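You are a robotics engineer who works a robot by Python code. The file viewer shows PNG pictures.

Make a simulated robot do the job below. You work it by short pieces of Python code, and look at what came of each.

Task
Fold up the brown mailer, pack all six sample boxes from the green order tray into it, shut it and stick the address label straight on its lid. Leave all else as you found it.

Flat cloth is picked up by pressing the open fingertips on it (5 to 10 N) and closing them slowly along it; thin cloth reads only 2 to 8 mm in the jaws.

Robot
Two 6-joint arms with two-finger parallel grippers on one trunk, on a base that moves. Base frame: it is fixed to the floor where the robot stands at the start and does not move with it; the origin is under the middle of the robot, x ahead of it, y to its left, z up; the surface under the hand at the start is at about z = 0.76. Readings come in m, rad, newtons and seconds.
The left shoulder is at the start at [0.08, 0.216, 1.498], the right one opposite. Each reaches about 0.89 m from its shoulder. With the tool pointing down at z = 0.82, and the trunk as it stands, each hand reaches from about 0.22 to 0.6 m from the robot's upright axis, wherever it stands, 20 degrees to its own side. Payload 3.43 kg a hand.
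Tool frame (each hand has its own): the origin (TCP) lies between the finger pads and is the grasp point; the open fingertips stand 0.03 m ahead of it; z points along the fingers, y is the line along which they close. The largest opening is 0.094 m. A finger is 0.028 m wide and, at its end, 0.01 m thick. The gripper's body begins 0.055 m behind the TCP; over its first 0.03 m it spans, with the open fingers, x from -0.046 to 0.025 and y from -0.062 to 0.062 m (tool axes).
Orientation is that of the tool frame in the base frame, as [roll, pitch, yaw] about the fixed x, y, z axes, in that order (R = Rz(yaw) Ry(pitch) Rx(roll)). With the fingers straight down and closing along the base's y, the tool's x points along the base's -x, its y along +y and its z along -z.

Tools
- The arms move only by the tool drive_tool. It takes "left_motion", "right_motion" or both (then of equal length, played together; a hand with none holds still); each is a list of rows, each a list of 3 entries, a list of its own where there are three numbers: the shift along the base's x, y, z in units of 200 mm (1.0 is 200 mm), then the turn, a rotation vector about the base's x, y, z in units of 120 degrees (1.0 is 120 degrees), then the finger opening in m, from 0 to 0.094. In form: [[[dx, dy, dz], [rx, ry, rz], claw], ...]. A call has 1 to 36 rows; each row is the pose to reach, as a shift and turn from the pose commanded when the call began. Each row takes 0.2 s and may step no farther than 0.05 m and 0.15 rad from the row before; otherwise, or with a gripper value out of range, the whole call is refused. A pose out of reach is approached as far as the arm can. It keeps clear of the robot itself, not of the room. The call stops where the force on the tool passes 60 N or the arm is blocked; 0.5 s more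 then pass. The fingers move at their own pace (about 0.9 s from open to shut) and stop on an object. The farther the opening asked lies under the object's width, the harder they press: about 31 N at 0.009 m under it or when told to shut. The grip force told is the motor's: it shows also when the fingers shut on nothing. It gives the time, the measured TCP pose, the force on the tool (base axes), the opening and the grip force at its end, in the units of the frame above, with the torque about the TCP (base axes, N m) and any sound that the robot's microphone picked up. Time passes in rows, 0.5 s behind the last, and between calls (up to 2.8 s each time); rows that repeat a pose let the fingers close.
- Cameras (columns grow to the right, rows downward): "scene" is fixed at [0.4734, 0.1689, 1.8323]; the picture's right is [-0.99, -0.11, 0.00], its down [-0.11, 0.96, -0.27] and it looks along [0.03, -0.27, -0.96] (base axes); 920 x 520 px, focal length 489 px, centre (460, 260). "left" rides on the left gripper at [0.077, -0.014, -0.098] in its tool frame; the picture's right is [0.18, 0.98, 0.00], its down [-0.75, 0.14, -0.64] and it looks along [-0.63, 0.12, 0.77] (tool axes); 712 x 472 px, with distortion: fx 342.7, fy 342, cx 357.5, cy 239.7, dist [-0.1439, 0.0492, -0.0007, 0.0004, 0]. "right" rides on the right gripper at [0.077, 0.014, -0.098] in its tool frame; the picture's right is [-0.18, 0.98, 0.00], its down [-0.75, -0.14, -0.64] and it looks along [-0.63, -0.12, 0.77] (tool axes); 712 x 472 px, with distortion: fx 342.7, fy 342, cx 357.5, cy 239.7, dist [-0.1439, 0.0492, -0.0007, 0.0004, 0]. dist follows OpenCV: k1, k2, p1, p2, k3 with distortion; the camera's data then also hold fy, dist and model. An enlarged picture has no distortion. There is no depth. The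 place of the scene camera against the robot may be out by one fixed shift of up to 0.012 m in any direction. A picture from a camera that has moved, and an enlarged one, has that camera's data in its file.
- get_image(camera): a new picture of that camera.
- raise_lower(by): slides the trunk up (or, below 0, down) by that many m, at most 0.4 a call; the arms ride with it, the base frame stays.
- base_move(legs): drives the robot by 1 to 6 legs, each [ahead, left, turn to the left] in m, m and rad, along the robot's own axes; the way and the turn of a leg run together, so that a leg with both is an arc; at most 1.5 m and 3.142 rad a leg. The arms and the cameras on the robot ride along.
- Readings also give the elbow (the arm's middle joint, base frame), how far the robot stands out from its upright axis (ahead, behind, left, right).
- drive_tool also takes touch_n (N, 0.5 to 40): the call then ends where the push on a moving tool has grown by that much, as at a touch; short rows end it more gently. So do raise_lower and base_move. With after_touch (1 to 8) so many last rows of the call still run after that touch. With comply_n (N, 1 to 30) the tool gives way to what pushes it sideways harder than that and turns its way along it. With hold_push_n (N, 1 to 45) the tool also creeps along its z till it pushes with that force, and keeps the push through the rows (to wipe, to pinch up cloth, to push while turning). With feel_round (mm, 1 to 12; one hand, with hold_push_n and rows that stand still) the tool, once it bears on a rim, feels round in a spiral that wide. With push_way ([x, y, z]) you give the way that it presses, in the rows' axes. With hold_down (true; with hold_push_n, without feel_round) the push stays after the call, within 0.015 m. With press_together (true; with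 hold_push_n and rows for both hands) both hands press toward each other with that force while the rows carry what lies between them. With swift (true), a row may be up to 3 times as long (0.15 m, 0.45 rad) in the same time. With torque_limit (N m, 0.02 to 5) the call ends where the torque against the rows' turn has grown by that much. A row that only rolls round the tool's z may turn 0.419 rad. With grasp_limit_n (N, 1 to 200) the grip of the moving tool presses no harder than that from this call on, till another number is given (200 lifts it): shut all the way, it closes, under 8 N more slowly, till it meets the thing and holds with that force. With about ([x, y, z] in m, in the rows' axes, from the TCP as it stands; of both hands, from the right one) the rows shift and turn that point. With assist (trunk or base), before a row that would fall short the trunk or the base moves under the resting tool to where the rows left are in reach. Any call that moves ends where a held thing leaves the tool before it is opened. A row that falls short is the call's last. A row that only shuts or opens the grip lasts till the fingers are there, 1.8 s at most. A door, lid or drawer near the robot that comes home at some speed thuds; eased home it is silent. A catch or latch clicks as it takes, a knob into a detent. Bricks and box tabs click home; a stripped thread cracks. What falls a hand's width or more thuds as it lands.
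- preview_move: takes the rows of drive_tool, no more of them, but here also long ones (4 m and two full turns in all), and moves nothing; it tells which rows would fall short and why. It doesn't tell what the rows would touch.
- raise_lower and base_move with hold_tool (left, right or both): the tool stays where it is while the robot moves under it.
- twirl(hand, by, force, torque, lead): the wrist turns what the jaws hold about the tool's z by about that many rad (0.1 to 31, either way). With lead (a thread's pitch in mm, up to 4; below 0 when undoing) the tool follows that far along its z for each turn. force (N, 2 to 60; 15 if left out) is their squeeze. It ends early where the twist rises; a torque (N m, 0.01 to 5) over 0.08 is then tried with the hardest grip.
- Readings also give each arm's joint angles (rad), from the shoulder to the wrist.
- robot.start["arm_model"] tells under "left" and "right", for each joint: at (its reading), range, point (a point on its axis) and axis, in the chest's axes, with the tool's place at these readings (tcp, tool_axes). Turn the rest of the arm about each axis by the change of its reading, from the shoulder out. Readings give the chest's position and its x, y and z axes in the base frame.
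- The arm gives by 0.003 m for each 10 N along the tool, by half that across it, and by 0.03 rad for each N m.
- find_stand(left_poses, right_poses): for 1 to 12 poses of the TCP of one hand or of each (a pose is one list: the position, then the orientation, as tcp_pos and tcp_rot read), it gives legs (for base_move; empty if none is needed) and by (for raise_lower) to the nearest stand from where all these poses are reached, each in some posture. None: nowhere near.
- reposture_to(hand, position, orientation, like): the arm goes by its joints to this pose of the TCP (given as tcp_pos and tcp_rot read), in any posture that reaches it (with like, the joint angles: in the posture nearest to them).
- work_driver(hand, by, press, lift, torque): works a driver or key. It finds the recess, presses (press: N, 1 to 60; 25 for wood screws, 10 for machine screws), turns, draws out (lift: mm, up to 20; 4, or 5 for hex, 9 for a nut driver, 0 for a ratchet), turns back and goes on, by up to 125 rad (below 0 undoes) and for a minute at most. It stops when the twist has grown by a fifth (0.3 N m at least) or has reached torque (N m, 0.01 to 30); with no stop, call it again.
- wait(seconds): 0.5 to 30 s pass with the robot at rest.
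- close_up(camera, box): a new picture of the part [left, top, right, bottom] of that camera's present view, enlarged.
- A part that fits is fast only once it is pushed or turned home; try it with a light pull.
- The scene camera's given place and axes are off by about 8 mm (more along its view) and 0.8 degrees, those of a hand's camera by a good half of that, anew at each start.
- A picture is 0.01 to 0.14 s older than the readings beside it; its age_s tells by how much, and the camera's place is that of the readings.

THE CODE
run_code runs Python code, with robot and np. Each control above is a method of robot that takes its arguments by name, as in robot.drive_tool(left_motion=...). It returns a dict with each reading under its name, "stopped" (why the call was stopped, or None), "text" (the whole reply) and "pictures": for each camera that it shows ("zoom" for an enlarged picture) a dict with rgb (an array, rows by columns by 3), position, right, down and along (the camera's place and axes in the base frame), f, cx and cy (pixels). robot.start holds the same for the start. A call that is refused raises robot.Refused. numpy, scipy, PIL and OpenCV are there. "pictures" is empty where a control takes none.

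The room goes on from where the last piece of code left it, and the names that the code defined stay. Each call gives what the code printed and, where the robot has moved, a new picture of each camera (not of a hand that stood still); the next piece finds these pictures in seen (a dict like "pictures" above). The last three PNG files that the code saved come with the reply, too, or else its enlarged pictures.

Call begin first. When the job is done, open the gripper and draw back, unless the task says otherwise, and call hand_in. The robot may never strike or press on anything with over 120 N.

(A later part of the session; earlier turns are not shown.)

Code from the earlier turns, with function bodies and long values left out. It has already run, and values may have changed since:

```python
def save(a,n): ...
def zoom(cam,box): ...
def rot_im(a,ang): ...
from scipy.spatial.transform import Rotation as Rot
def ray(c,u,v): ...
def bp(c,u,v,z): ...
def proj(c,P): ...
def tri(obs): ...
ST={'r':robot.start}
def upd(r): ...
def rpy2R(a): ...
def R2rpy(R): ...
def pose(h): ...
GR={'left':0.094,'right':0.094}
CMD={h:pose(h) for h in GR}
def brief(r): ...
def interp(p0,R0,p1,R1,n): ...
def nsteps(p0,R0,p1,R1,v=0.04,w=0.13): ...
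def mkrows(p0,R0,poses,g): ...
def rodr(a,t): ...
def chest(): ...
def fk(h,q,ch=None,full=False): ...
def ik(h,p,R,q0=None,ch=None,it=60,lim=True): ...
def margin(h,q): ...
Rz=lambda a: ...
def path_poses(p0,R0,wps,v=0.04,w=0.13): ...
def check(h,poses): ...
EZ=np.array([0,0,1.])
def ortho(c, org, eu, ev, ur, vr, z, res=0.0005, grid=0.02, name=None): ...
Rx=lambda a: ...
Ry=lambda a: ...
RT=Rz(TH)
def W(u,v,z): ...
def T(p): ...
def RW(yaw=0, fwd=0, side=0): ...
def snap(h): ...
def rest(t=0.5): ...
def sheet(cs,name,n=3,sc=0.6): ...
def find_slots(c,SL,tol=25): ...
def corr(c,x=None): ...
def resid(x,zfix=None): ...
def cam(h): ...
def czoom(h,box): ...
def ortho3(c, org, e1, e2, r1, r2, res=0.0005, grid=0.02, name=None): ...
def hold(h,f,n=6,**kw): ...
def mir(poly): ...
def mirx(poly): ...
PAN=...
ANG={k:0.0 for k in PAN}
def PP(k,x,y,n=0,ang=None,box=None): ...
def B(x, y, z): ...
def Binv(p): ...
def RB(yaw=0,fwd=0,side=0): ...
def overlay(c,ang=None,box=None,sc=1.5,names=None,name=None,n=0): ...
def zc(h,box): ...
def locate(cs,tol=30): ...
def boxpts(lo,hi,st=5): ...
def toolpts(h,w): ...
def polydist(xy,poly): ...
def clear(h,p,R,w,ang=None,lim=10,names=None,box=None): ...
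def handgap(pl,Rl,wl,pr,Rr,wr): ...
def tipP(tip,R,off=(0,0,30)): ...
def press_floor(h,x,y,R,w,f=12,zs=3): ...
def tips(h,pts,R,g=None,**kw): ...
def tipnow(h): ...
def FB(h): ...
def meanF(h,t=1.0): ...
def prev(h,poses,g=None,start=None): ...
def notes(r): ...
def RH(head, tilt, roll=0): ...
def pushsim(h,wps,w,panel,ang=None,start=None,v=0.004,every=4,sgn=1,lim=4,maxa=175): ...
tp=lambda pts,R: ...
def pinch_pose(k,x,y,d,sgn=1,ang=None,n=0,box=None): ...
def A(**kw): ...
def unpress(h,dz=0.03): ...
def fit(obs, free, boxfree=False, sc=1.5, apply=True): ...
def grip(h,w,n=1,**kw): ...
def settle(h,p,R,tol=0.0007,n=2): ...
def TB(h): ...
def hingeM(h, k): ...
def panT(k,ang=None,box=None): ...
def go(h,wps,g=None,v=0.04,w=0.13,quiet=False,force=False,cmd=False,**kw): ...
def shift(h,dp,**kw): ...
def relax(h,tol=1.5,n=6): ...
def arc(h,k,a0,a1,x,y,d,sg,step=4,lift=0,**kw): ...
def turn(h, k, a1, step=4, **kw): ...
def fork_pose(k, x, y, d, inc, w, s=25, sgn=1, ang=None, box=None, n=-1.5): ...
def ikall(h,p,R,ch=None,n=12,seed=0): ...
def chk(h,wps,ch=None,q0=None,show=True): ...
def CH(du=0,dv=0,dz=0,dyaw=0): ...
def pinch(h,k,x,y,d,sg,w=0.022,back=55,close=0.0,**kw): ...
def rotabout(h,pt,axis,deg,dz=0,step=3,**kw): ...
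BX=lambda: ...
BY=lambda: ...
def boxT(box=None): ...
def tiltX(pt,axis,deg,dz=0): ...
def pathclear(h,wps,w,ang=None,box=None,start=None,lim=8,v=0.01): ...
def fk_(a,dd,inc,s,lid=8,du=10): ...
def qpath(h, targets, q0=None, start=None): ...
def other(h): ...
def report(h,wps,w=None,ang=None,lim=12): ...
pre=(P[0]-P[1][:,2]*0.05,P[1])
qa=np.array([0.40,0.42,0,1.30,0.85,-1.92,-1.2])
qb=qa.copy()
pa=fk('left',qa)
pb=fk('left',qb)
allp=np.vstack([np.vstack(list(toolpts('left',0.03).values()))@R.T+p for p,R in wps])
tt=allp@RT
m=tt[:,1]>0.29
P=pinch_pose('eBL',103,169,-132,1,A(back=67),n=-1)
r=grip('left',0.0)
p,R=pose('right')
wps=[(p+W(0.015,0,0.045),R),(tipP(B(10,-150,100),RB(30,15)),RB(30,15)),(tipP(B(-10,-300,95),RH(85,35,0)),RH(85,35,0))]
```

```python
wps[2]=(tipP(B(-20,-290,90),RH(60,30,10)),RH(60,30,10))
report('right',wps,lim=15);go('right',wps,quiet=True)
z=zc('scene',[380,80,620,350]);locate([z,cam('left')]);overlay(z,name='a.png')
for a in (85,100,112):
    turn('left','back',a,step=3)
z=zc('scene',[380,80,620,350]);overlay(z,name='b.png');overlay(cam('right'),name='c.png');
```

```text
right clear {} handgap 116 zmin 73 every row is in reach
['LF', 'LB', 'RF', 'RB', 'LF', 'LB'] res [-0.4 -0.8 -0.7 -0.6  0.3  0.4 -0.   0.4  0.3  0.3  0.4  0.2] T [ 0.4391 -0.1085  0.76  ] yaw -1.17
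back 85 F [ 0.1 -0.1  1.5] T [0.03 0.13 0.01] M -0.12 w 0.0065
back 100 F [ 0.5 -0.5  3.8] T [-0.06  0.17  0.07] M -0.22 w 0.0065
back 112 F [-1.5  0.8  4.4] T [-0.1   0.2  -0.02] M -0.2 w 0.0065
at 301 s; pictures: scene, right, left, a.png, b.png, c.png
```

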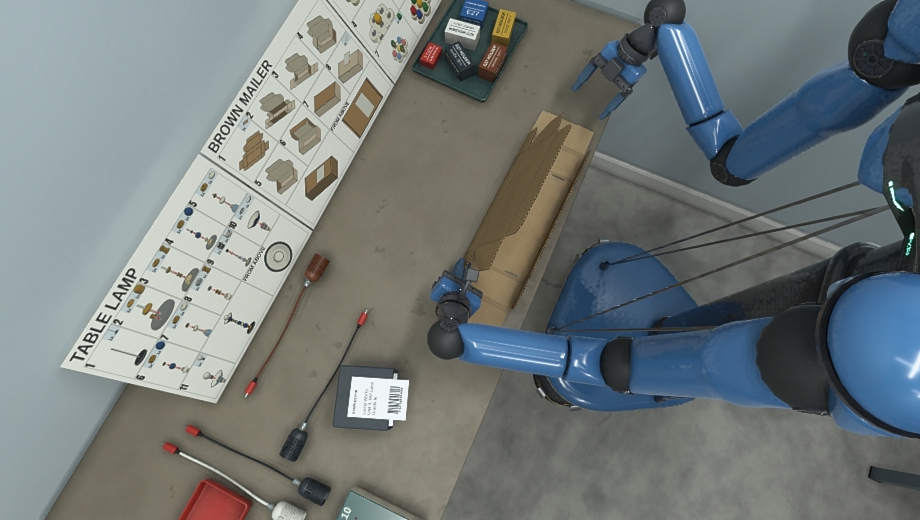

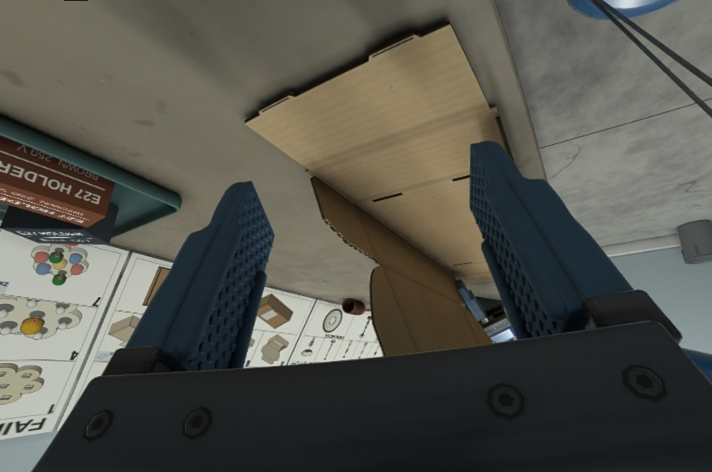

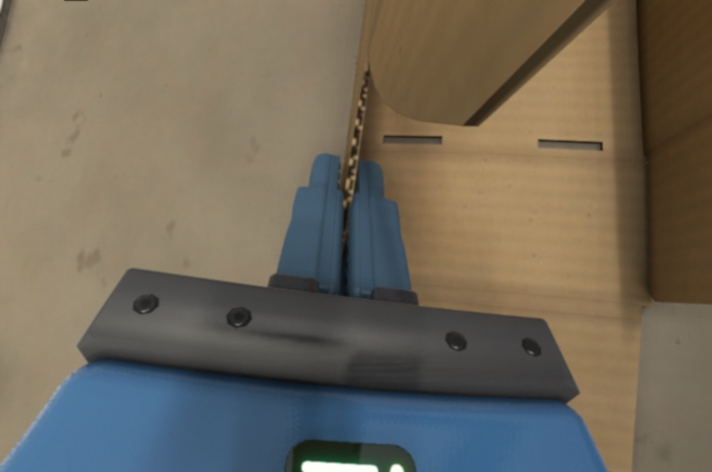

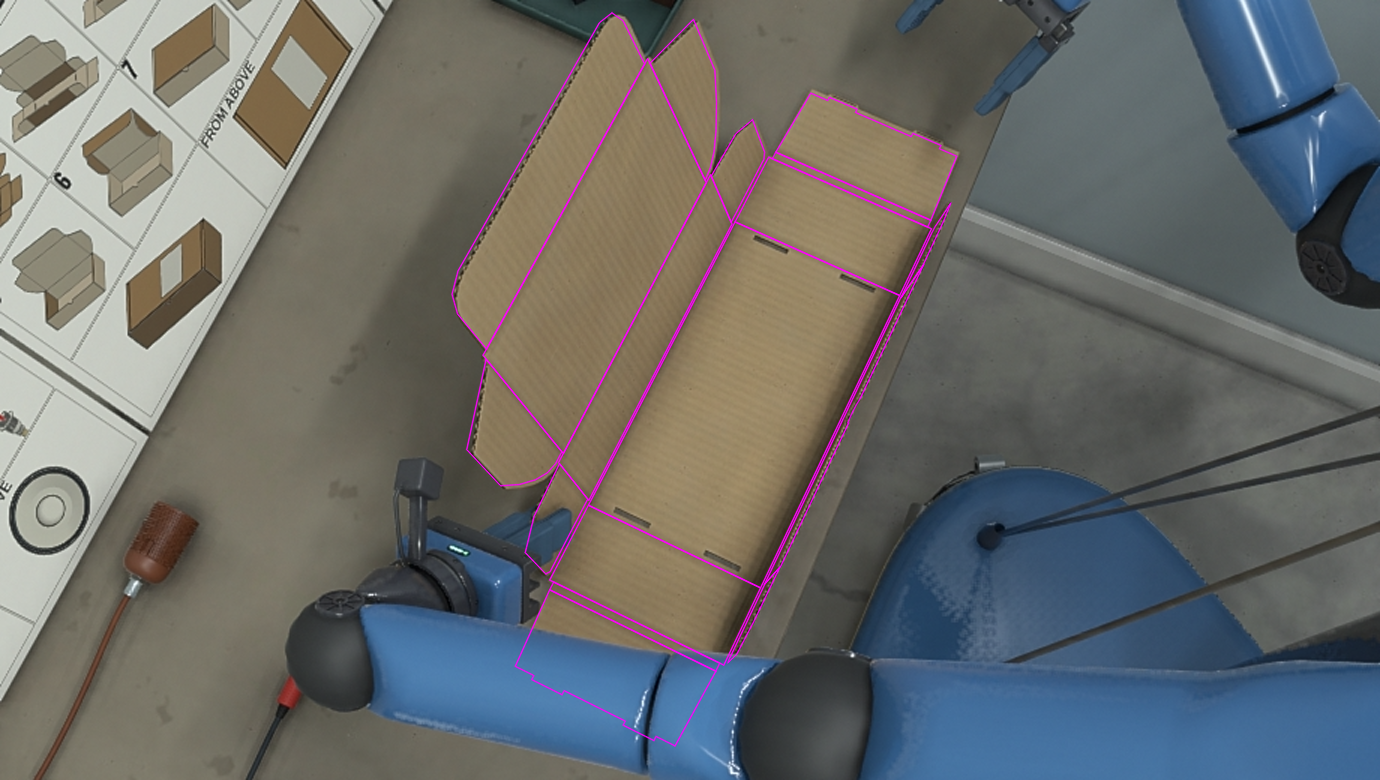

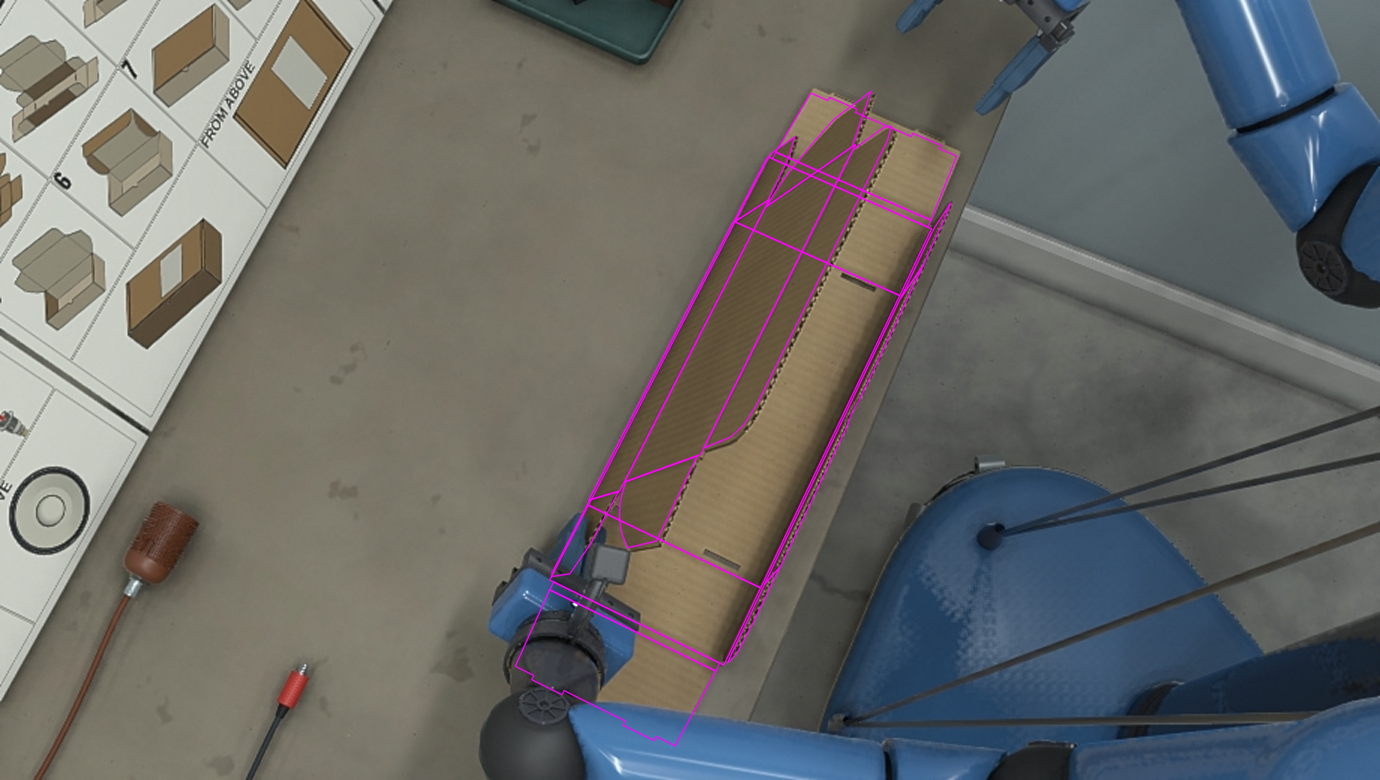

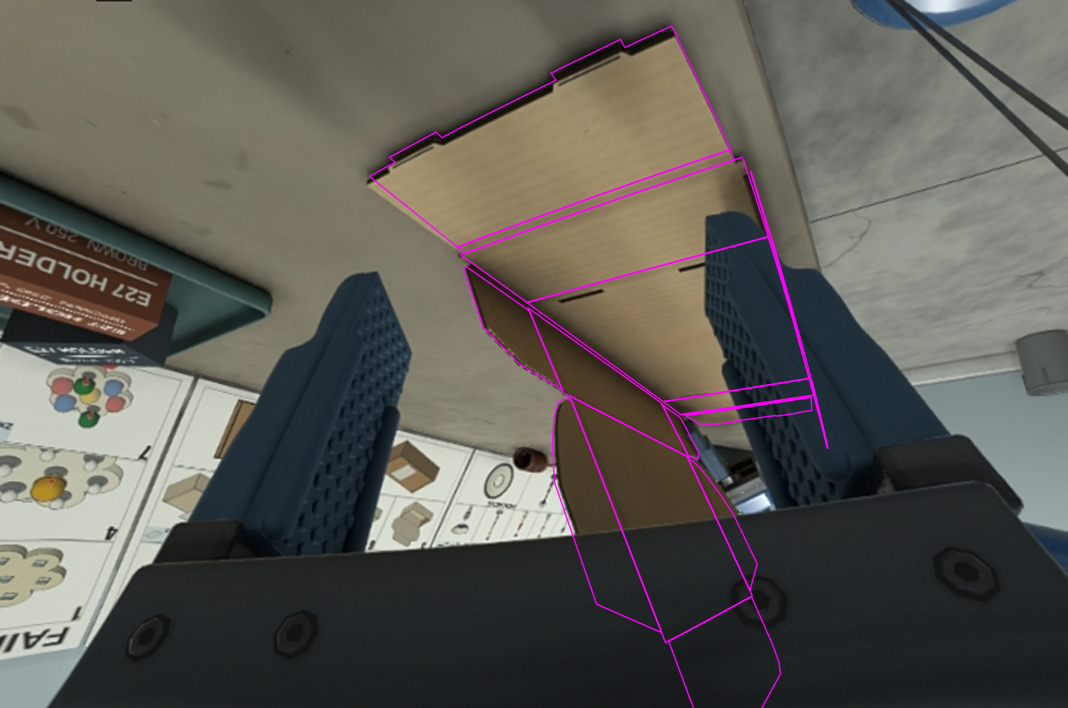

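```python
turn('left','back',125,step=3);rest(2)
turn('left','back',100,step=3);turn('left','back',88,step=3)
grip('left',0.02);rest(2)
z=zc('scene',[380,80,620,350]);locate([z,cam('left')]);overlay(z,name='b.png');overlay(cam('right'),name='c.png');overlay(cam('left'),name='a.png');
```

```text
back 125 F [-1.3 -1.   3.8] T [-0.11  0.18  0.01] M -0.23 w 0.0065
back 100 F [ 0.4 -1.1  3.6] T [-0.14  0.    0.02] M -0.04 w 0.0065
back 88 F [-0.1 -1.3  3.4] T [-0.12 -0.05 -0.02] M 0.07 w 0.0065
['LF', 'LB', 'RF', 'RB', 'LF', 'LB'] res [-0.1 -0.6  0.1 -0.6  0.2  0.7  0.3  0.5 -0.3  0.1 -0.2 -0. ] T [ 0.4378 -0.1069  0.76  ] yaw -2.9
at 313 s; pictures: scene, left, b.png, c.png, a.png
```

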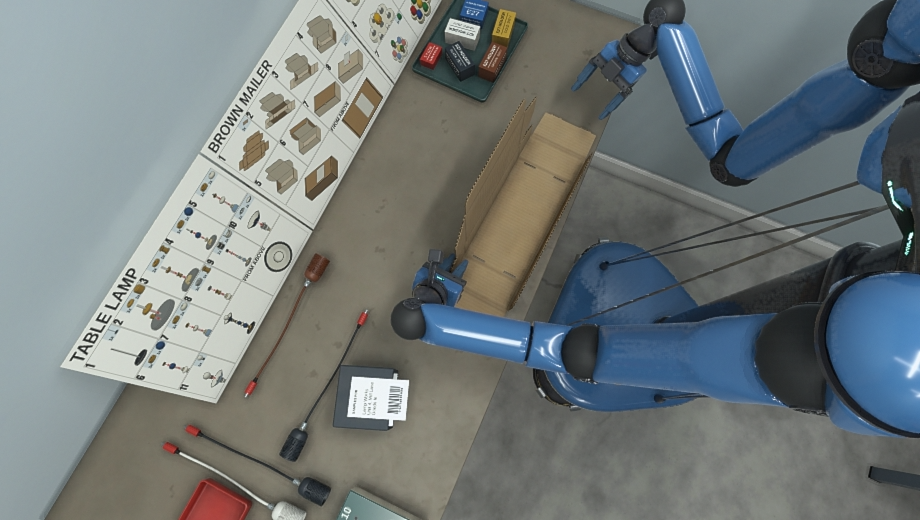

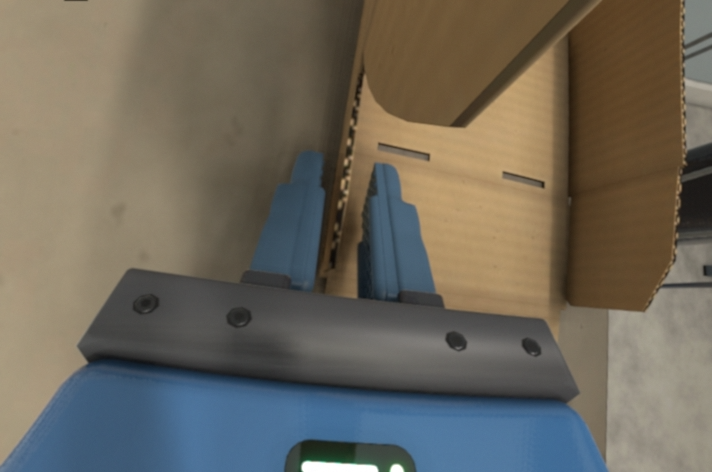

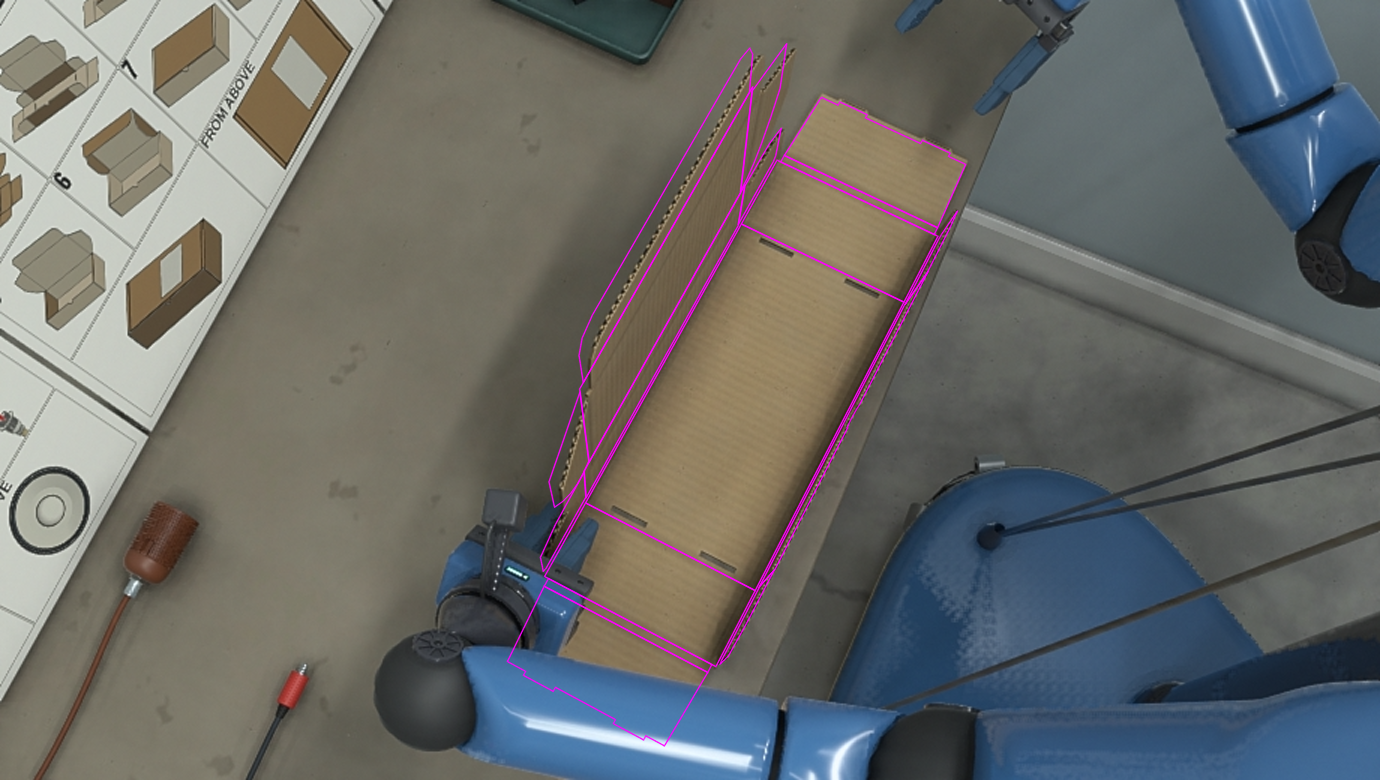

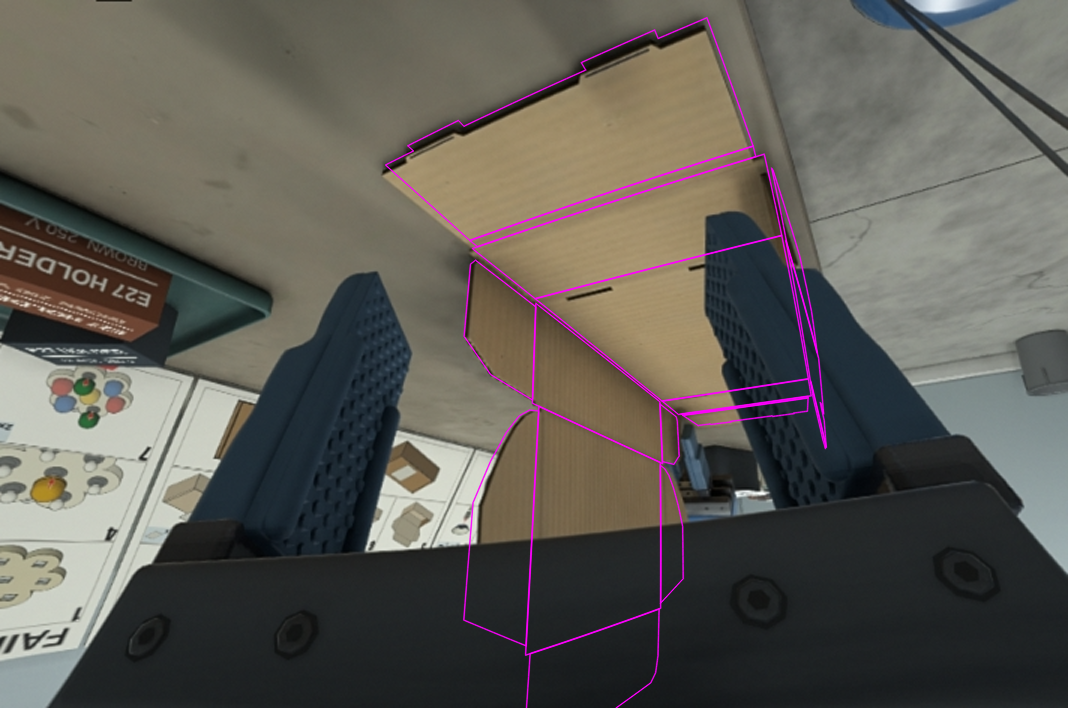

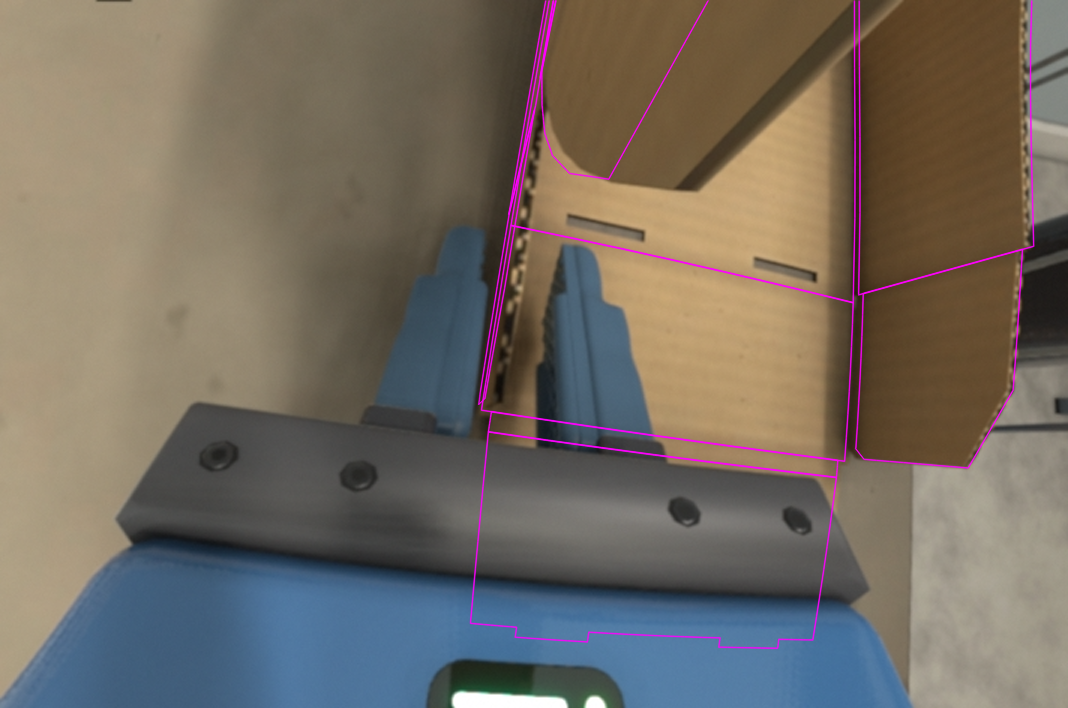

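```python
ANG.update(back=89.5,lid=0,dustL=9,tuck=0,front=87)
P=pinch_pose('front',-105,-70,15,-1);pre=(P[0]-P[1][:,2]*0.055,P[1])
wps=[(tipP(B(-70,-200,105),RH(70,25,20)),RH(70,25,20)),pre]
report('right',wps,0.022,lim=15)
def turnpath(k,a1,start,step=4):
    a0=ANG[k];n=max(1,int(np.ceil(abs(a1-a0)/step)));p,R=start;M0i=np.linalg.inv(panT(k));out=[]
    for a in np.linspace(a0,a1,n+1)[1:]:
        M=panT(k,A(**{k:a}))@M0i;out.append((a,(M[:3,:3]@p+M[:3,3],M[:3,:3]@R)))
    return out
def turnreport(h,k,a1,start,w=0.007,opose=None,ow=0.007,lim=10,step=12):
    tpth=turnpath(k,a1,start,step);o=opose or pose(other(h))
    for a,(p,R) in tpth:
        g=handgap(p,R,w,*o,ow) if h=='left' else handgap(*o,ow,p,R,w)
        print(round(a),{kk:v for kk,v in clear(h,p,R,w,A(**{k:a}),lim=lim).items() if not (kk[0]=='f' and kk.endswith('/'+k))},round(g))
    print(prev(h,[start]+[x[1] for x in tpth])[:250])
PE=pinch_pose('eBL',103,169,-132,1)
turnreport('left','eBL',126,PE,opose=P)
```

```text
right clear {'f+/front': 14.9, 'f-/front': 14.9} handgap 260 zmin 81 every row is in reach
11 {} 246
23 {} 241
34 {} 227
46 {} 208
57 {} 190
69 {'body/eFL': 7.5} 172
80 {'body/front': 3.8, 'body/eFL': 7.0} 153
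92 {'body/front': 5.8, 'body/eFL': 8.0} 131
103 {'body/front': 3.9, 'body/eFL': 5.0} 103
115 {'body/front': 4.6} 65
126 {} 30
left hand would fall short: row 9, 10, 11, 12 (row 9: joint 6 at its end (1 is at the shoulder); short by 0.014 m and 0.227 rad; another posture of the arm reaches the last pose; with assist the robot looks for a place from which the rows are in reac
at 313 s; pictures: scene
```

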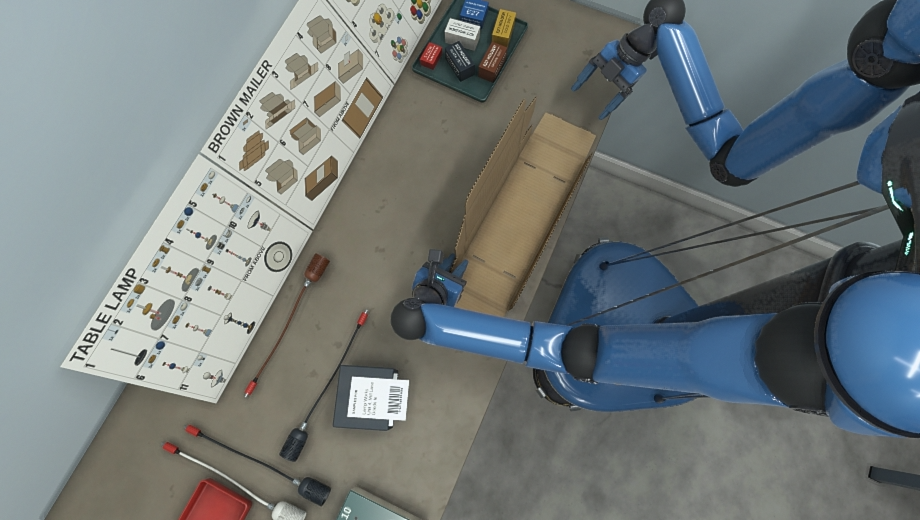

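```python
p,R=pose('left');grip('left',0.026);go('left',[(p-R[:,2]*0.065,R)],v=0.015,quiet=True)
go('right',wps,g=0.022,quiet=True)
pinch('right','front',-105,-70,15,-1)
def contact_pose(h,k,x,y,R,w,ang,side=-1,n0=45,gap=0.0):
    M=panT(k,ang);nv=M[:3,2];base=tipP(PP(k,x,y,0,ang),R)
    pts=np.vstack([toolpts(h,w)[a] for a in ('f+','f-')])@R.T+base
    L=(pts-M[:3,3])@M[:3,:3]*1000;m=polydist(L[:,:2],np.array(PAN[k][3],float))<0.5
    off=(-1.5-gap-L[m,2].max()) if side<0 else (1.5+gap-L[m,2].min())
    return base+nv*off/1000,R
Re=RH(-90,38,0)
def earpath(h,k,R,angs,r=52,zt=112):
    sx=1 if k[1]=='B' else -1;sy=1 if k[2]=='L' else -1
    return [contact_pose(h,k,sx*zt,sy*(135+r),R,0.0,A(**{k:a})) for a in angs]
angs=list(range(-12,130,10))
ep=earpath('left','eBL',Re,angs)
for a,P in zip(angs,ep): print(a,Binv(P[0]+P[1][:,2]*0.03).round(),clear('left',*P,0.0,A(eBL=max(a,0)),lim=15),round(handgap(*P,0.0,*pose('right'),0.007)))
print([q.round(2) for q in ikall('left',*ep[0])],[q.round(2) for q in ikall('left',*ep[-1])],ST['r']['left_joint angles'])
```

```text
pinched w 0.0072 F [ 0.3 -0.1 -0.2] [-79.2 -78.1  62. ] [-79.6 -77.8  61.8]
-12 [103. 182.  40.] {'f-/eBL': 11.4, 'body/dustL': 14.1} 274
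-2 [ 91. 186.  40.] {'f+/eBL': 12.3, 'f-/eBL': 2.3} 272
8 [ 82. 189.  40.] {'f+/eBL': 9.9, 'f-/eBL': -0.0} 269
18 [ 74. 189.  40.] {'f+/eBL': 9.5, 'f-/eBL': -0.0} 267
28 [ 66. 189.  40.] {'f+/eBL': 8.8, 'f-/eBL': -0.0} 263
38 [ 57. 187.  40.] {'f+/eBL': 7.9, 'f-/eBL': -0.0} 258
48 [ 49. 183.  40.] {'f+/eBL': 6.7, 'f-/eBL': 0.0, 'body/dustL': 14.8} 251
58 [ 41. 178.  40.] {'f+/eBL': 5.3, 'f-/eBL': 0.0, 'body/dustL': 9.1} 243
68 [ 33. 170.  40.] {'f+/eBL': 3.7, 'f-/eBL': -0.0, 'body/dustL': 2.0} 233
78 [ 28. 161.  40.] {'f+/eBL': 2.1, 'f-/eBL': -0.0, 'body/dustL': 4.3} 223
88 [ 24. 151.  40.] {'f+/eBL': 0.3, 'f-/eBL': -0.0, 'body/dustL': 3.5} 212
98 [ 22. 143.  40.] {'f+/eBL': 0.0, 'f-/eBL': 1.4, 'body/dustL': -4.4} 204
108 [ 21. 135.  40.] {'f+/eBL': 0.0, 'f-/eBL': 3.1, 'body/dustL': -3.7} 196
118 [ 21. 126.  40.] {'f+/eBL': -0.0, 'f-/eBL': 4.7, 'body/dustL': -4.3, 'wrist/dustL': 14.1} 188
128 [ 23. 117.  40.] {'f+/eBL': 0.0, 'f-/eBL': 6.2, 'body/dustL': -6.4, 'wrist/dustL': 5.9} 181
[array([ 0.19,  0.4 ,  0.  ,  1.24,  0.66, -1.78, -1.73]), array([ 0.19,  0.4 ,  0.  ,  1.24, -2.49,  1.78,  1.42])] [array([ 0.08,  0.14,  0.  ,  1.62,  0.68, -1.8 , -1.57]), array([ 0.08,  0.14,  0.  ,  1.62, -2.47,  1.8 ,  1.57])] [0.326, 0.382, 0.0, 1.295, 0.817, -1.937, 1.426]
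at 322 s; pictures: scene, right, left
```

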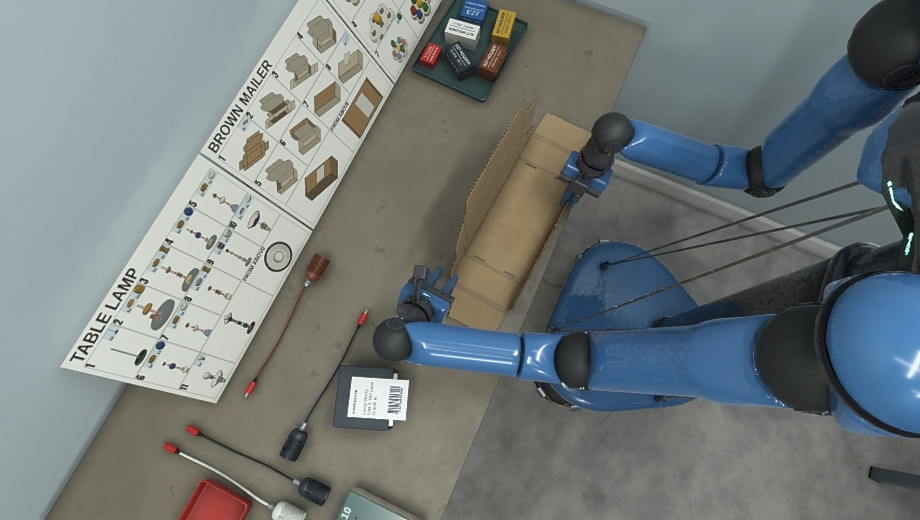

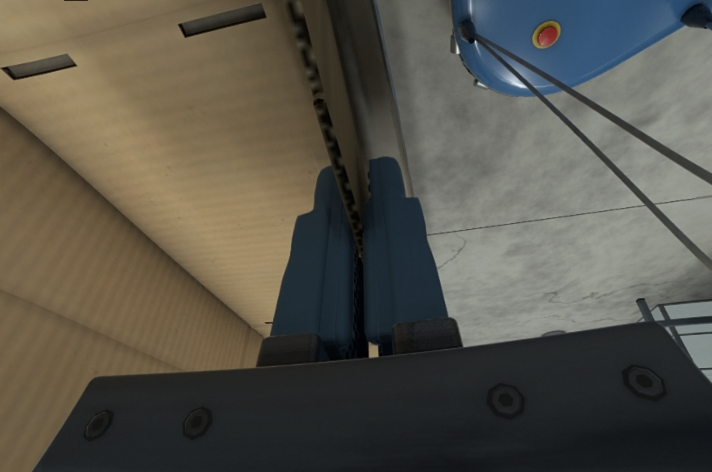

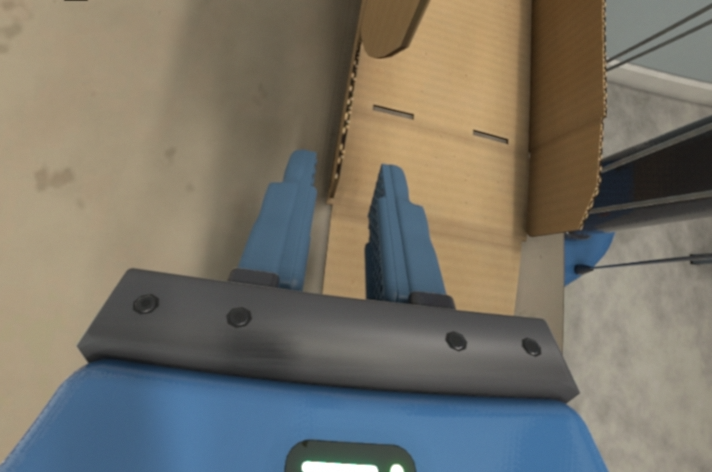

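```python
def earpath(h,k,angs,r=52,zt=110,tilt=38,h0=90,h1=66):
    sx=1 if k[1]=='B' else -1;sy=1 if k[2]=='L' else -1;out=[]
    for a in angs:
        hd=np.interp(a,[10,75],[h0,h1]);R=RH(-sy*hd,tilt,0)
        out.append(contact_pose(h,k,sx*zt,sy*(135+r),R,0.0,A(**{k:a})))
    return out
angs=list(range(-12,130,10))
ep=earpath('left','eBL',angs)
for a,P in zip(angs,ep): print(a,Binv(P[0]+P[1][:,2]*0.03).round(),clear('left',*P,0.0,A(eBL=max(a,0)),lim=15),round(handgap(*P,0.0,*pose('right'),0.007)))
qa=np.array([0.40,0.42,0,1.30,0.85,-1.92,1.4]);qb=qa.copy();qb[6]=-1.7
pre=(ep[0][0]+BY()*0.04+EZ*0.02,ep[0][1])
wps=qpath('left',[(*fk('left',qa),qa),(*fk('left',qb),qb),(*pre,np.array([0.25,0.4,0,1.24,0.66,-1.8,-1.73]))])+[ep[0]]
report('left',wps,0.0,lim=15);print(prev('left',wps+ep))
```

```text
-12 [103. 182.  38.] {'f-/eBL': 10.6, 'body/dustL': 14.1} 274
-2 [ 91. 186.  38.] {'f+/eBL': 12.3, 'f-/eBL': 2.3} 272
8 [ 82. 189.  38.] {'f+/eBL': 9.9, 'f-/eBL': -0.0} 270
18 [ 74. 189.  38.] {'f+/eBL': 9.7, 'f-/eBL': 0.0} 267
28 [ 65. 189.  38.] {'f+/eBL': 9.3, 'f-/eBL': 0.0} 262
38 [ 57. 186.  38.] {'f+/eBL': 8.9, 'f-/eBL': -0.0} 255
48 [ 48. 183.  38.] {'f+/eBL': 8.3, 'f-/eBL': 0.0} 247
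58 [ 41. 178.  38.] {'f+/eBL': 7.6, 'f-/eBL': -0.0} 238
68 [ 34. 171.  38.] {'f+/eBL': 6.9, 'f-/eBL': 0.0} 227
78 [ 28. 163.  38.] {'f+/eBL': 5.9, 'f-/eBL': -0.0} 217
88 [ 24. 154.  38.] {'f+/eBL': 4.4, 'f-/eBL': -0.0} 207
98 [ 22. 144.  38.] {'f+/eBL': 2.8, 'f-/eBL': 0.0} 197
108 [ 21. 133.  38.] {'f+/eBL': 1.0, 'f-/eBL': -0.0, 'body/dustL': 14.6} 186
118 [ 23. 124.  38.] {'f+/eBL': -0.0, 'f-/eBL': 0.7, 'body/dustL': 13.6} 177
128 [ 24. 116.  38.] {'f+/eBL': 0.0, 'f-/eBL': 2.4, 'body/dustL': 12.9} 169
left clear {'f-/eBL': 10.6, 'body/dustL': 14.1} handgap 274 zmin 29 left hand would fall short: row 34, 35, 36 (row 34: joint 6 at its end (1 is at the shoulder); short by 0.006 m and 1.518 rad; another posture of the 
left hand would fall short: row 25, 26, 27, 28, 29, 30 (row 25: joint 6 at its end (1 is at the shoulder); short by 0.007 m and 1.536 rad; another posture of the arm reaches the last pose; with assist the robot looks for a place from which the rows are in reach)
at 322 s; pictures: scene
```

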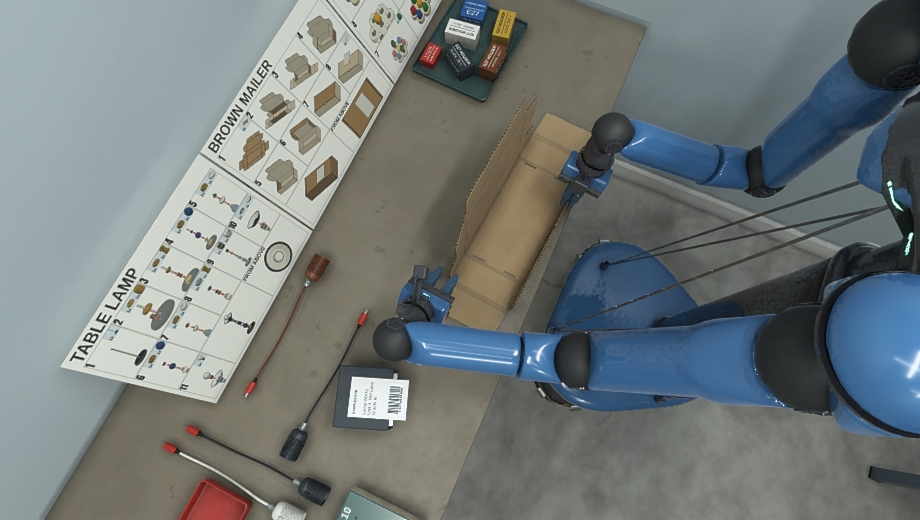

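```python
def mkrows(p0,R0,poses,g):
    rows=[];last=np.zeros(3)
    for k,(p,R) in enumerate(poses):
        gg=g[k] if hasattr(g,'__len__') else g
        rv=Rot.from_matrix(R@R0.T).as_rotvec();n=np.linalg.norm(rv)
        if n>1e-6: rv=min([rv*(1+2*np.pi*j/n) for j in (-1,0,1)],key=lambda x:np.linalg.norm(x-last))
        last=rv
        rows.append([((p-p0)/0.2).tolist(),(rv/np.radians(120)).tolist(),float(gg)])
    return rows
def go(h,wps,g=None,v=0.04,w=0.13,quiet=False,force=False,cmd=False,**kw):
    p0,R0=CMD[h] if cmd else pose(h)
    poses=path_poses(p0,R0,wps,v,w)
    pv=poses if len(poses)<=36 else [poses[i] for i in np.unique(np.round(np.linspace(0,len(poses)-1,36)).astype(int))]
    try: t=robot.preview_move(**{h+'_motion':mkrows(p0,R0,pv,GR[h] if g is None else g)})['text']
    except robot.Refused as e: t='';print('preview refused',e)
    if 'fall short' in t and not force: raise RuntimeError(t)
    if g is not None: GR[h]=g
    while poses:
        n=1
        while n<min(36,len(poses)) and Rot.from_matrix(poses[n][1]@R0.T).magnitude()<2.0: n+=1
        part,poses=poses[:n],poses[n:]
        r=upd(robot.drive_tool(**{h+'_motion':mkrows(p0,R0,part,GR[h])},**kw))
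        notes(r)
        CMD[h]=part[-1]
        if r['stopped'] or 'hold_push_n' in kw or 'comply_n' in kw or 'out of reach' in r['text']: CMD[h]=pose(h)
        if 'out of reach' in r['text'] and not force: brief(r);raise RuntimeError('fell short')
        if r['stopped']: break
        p0,R0=part[-1]
    if not quiet: brief(r)
    return r
print(prev('left',wps+ep))
go('left',wps,g=0.0,quiet=True);settle('left',*ep[0]);CMD['left']=pose('left')
z=zc('scene',[380,80,620,350]);locate([z,cam('left'),cam('right')])
overlay(cam('left'),name='a.png')
ep=earpath('left','eBL',list(range(-8,123,10)))
go('left',ep,v=0.006,cmd=True,quiet=True);rest(1.5);print(FB('left'))
overlay(cam('left'),A(eBL=122),name='b.png')
go('left',earpath('left','eBL',[110,95,80,65,55]),v=0.008,cmd=True,quiet=True);rest(1)
ANG['eBL']=88
z=zc('scene',[420,150,600,330]);overlay(z,name='c.png');
```

```text
every row is in reach
['LF', 'LB', 'RB', 'LF', 'LB', 'RF', 'RB'] res [ 1.2  0.5  1.1  0.2  1.1  1.5 -2.  -1.7 -1.2 -2.   0.5  0.6 -0.6  0.8] T [ 0.4365 -0.1057  0.76  ] yaw -3.4
[-0.2781  0.8259  0.06  ]
at 343 s; pictures: scene, left, a.png, b.png, c.png
```

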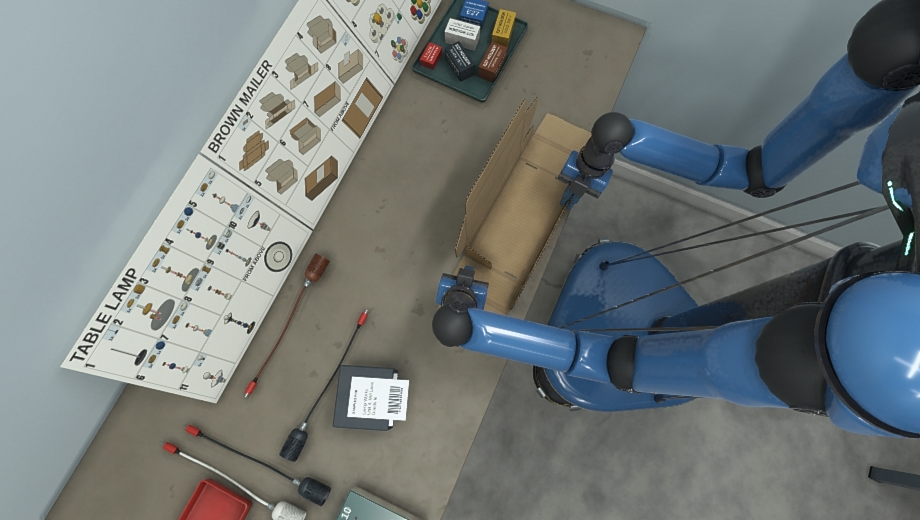

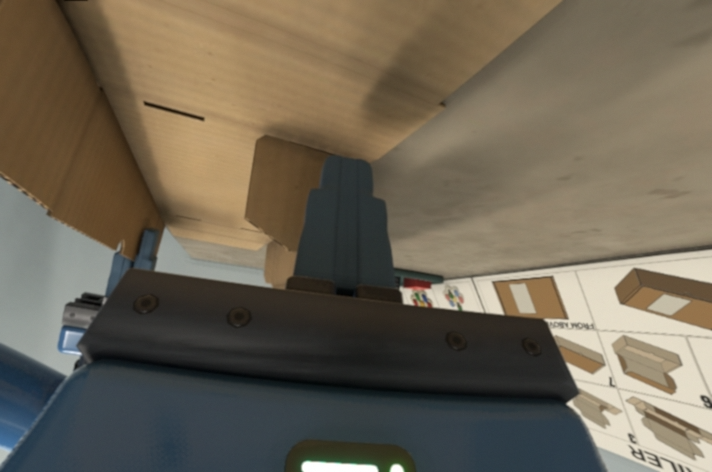

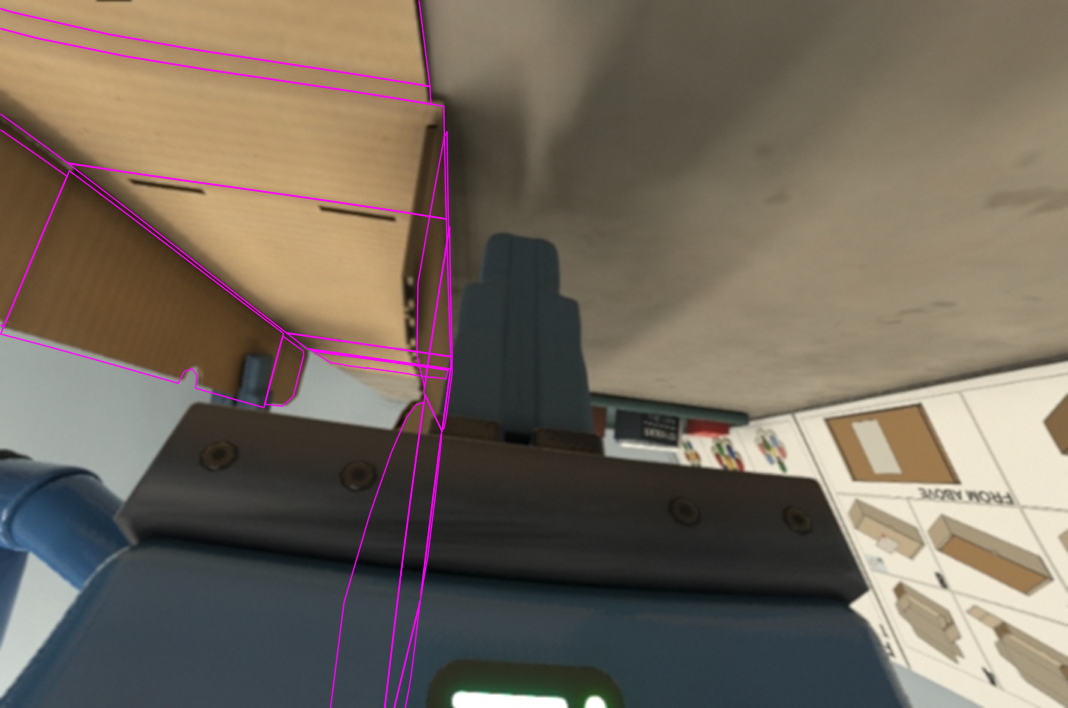

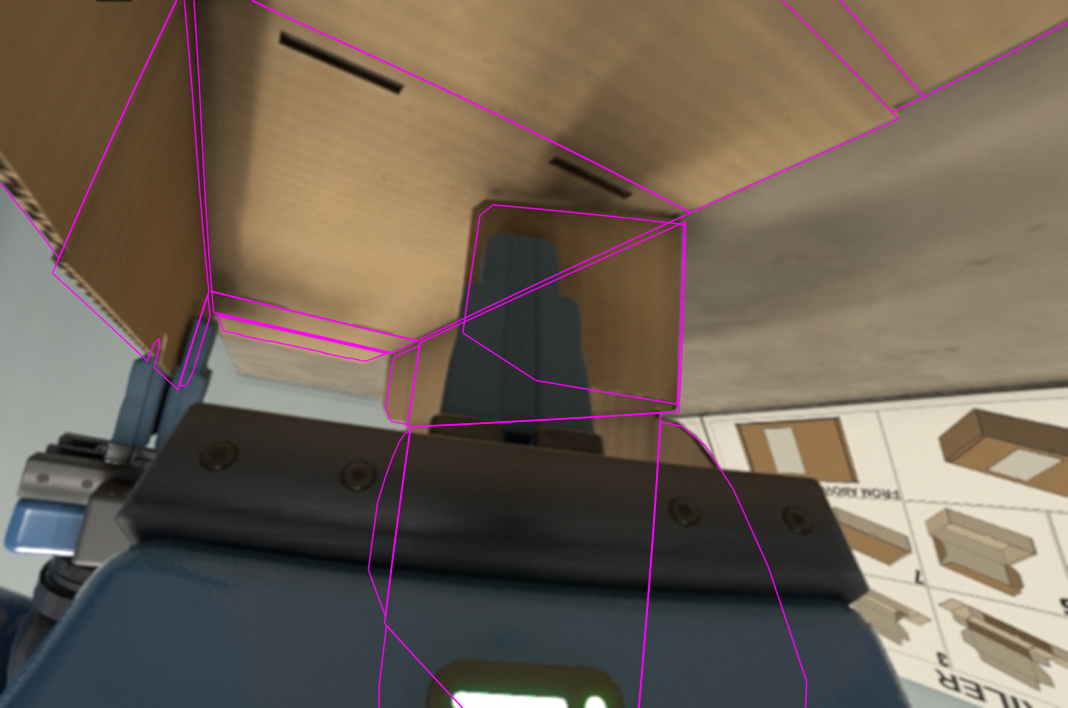

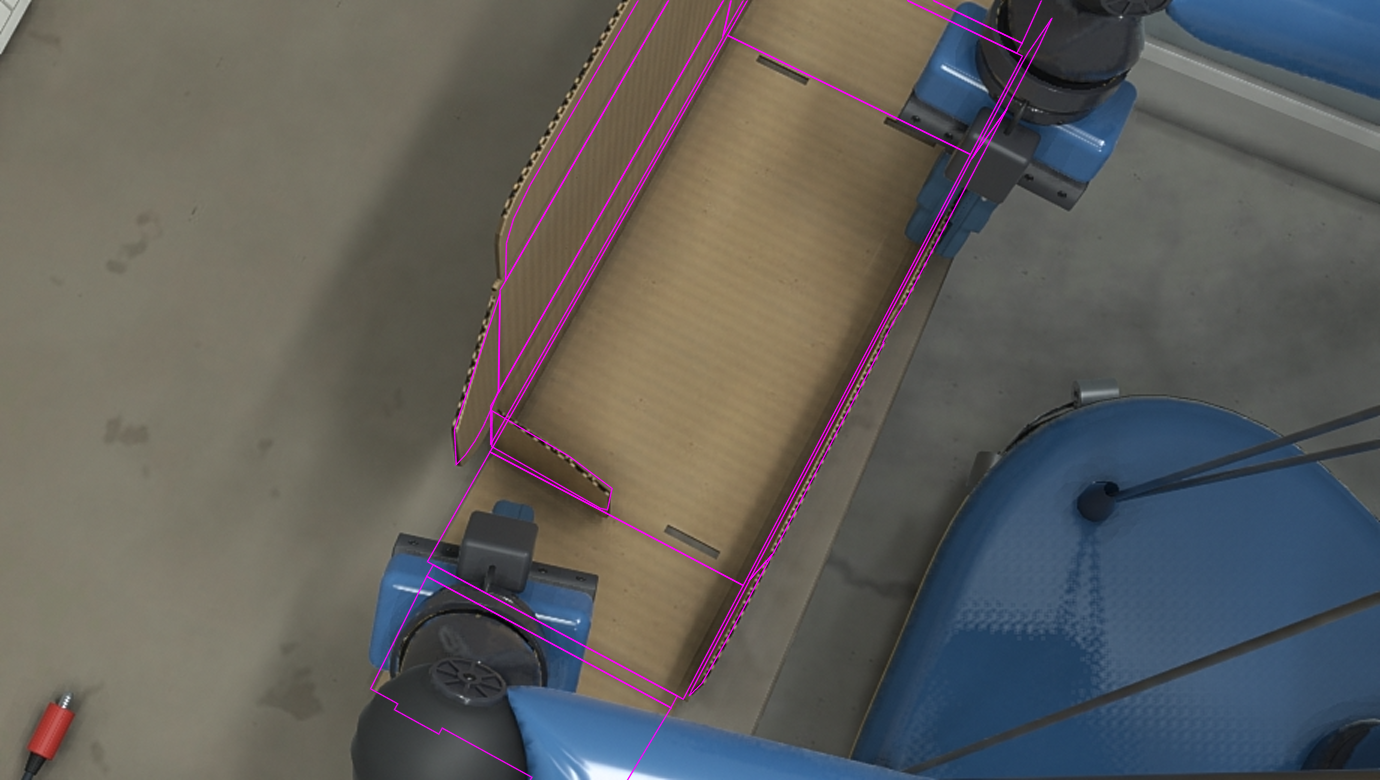

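```python
ANG.update(back=88.5)
angs=list(range(-12,130,20))
ep=earpath('left','eFL',angs,h0=88,h1=80)
for a,P in zip(angs,ep): print(a,Binv(P[0]+P[1][:,2]*0.03).round(),clear('left',*P,0.0,A(eFL=max(a,0)),lim=15),round(handgap(*P,0.0,*pose('right'),0.007)))
R=ep[0][1]
wps=[(tipP(B(20,235,50),R),R),(tipP(B(-105,235,50),R),R),ep[0]]
pc=report('left',wps,0.0,lim=15);print(prev('left',wps+ep))
if min(list(pc.values())+[99])>5:
    go('left',wps,quiet=True,v=0.03);settle('left',*ep[0]);CMD['left']=pose('left')
    go('left',earpath('left','eFL',list(range(-8,123,10)),h0=88,h1=80),v=0.006,cmd=True,quiet=True);rest(1.5);print(FB('left'))
    overlay(cam('left'),A(eFL=122),name='b.png')
    go('left',earpath('left','eFL',[110,95,80,65,55],h0=88,h1=80),v=0.008,cmd=True,quiet=True)
    go('left',[(tipP(B(-20,260,60),R),R)],quiet=True);rest(1)
    ANG['eFL']=88
    z=zc('scene',[420,150,600,330]);locate([z,cam('right')]);overlay(z,name='c.png');overlay(cam('left'),name='a.png')
```

```text
-12 [-104.  182.   37.] {'f+/eFL': 10.5} 230
8 [-85. 189.  38.] {'f+/eFL': 0.0, 'f-/eFL': 9.8} 236
28 [-68. 189.  38.] {'f+/eFL': 0.0, 'f-/eFL': 8.4} 236
48 [-50. 183.  39.] {'f+/eFL': -0.0, 'f-/eFL': 5.8} 230
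68 [-35. 169.  40.] {'f+/eFL': -0.0, 'f-/eFL': 2.2} 216
88 [-25. 152.  41.] {'f+/eFL': 1.4, 'f-/eFL': 0.0} 200
108 [-22. 135.  41.] {'f+/eFL': 4.7, 'f-/eFL': -0.0} 184
128 [-25. 117.  41.] {'f+/eFL': 7.4, 'f-/eFL': -0.0} 166
left clear {'f+/eFL': 10.5} handgap 231 zmin 28 left hand would fall short: row 2, 3 (row 2: joint 5 at its end (1 is at the shoulder); short by 0.073 m and 0.0 rad; another posture of the arm reach
left hand would fall short: row 2, 3 (row 2: joint 5 at its end (1 is at the shoulder); short by 0.073 m and 0.0 rad; another posture of the arm reaches the last pose; with assist the robot looks for a place from which the rows are in reach)
Traceback (most recent call last):
  File "code57", line 10, in <module>
    go('left',wps,quiet=True,v=0.03);settle('left',*ep[0]);CMD['left']=pose('left')
    ~~^^^^^^^^^^^^^^^^^^^^^^^^^^^^^^
  File "code56", line 17, in go
    if 'fall short' in t and not force: raise RuntimeError(t)
                                        ^^^^^^^^^^^^^^^^^^^^^
RuntimeError: left hand would fall short: row 6, 7, 8, 9 (row 6: joint 5 at its end (1 is at the shoulder); short by 0.024 m and 0.0 rad; another posture of the arm reaches the last pose; with assist the robot looks for a place from which the rows are in reach)
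at 343 s; pictures: scene
```

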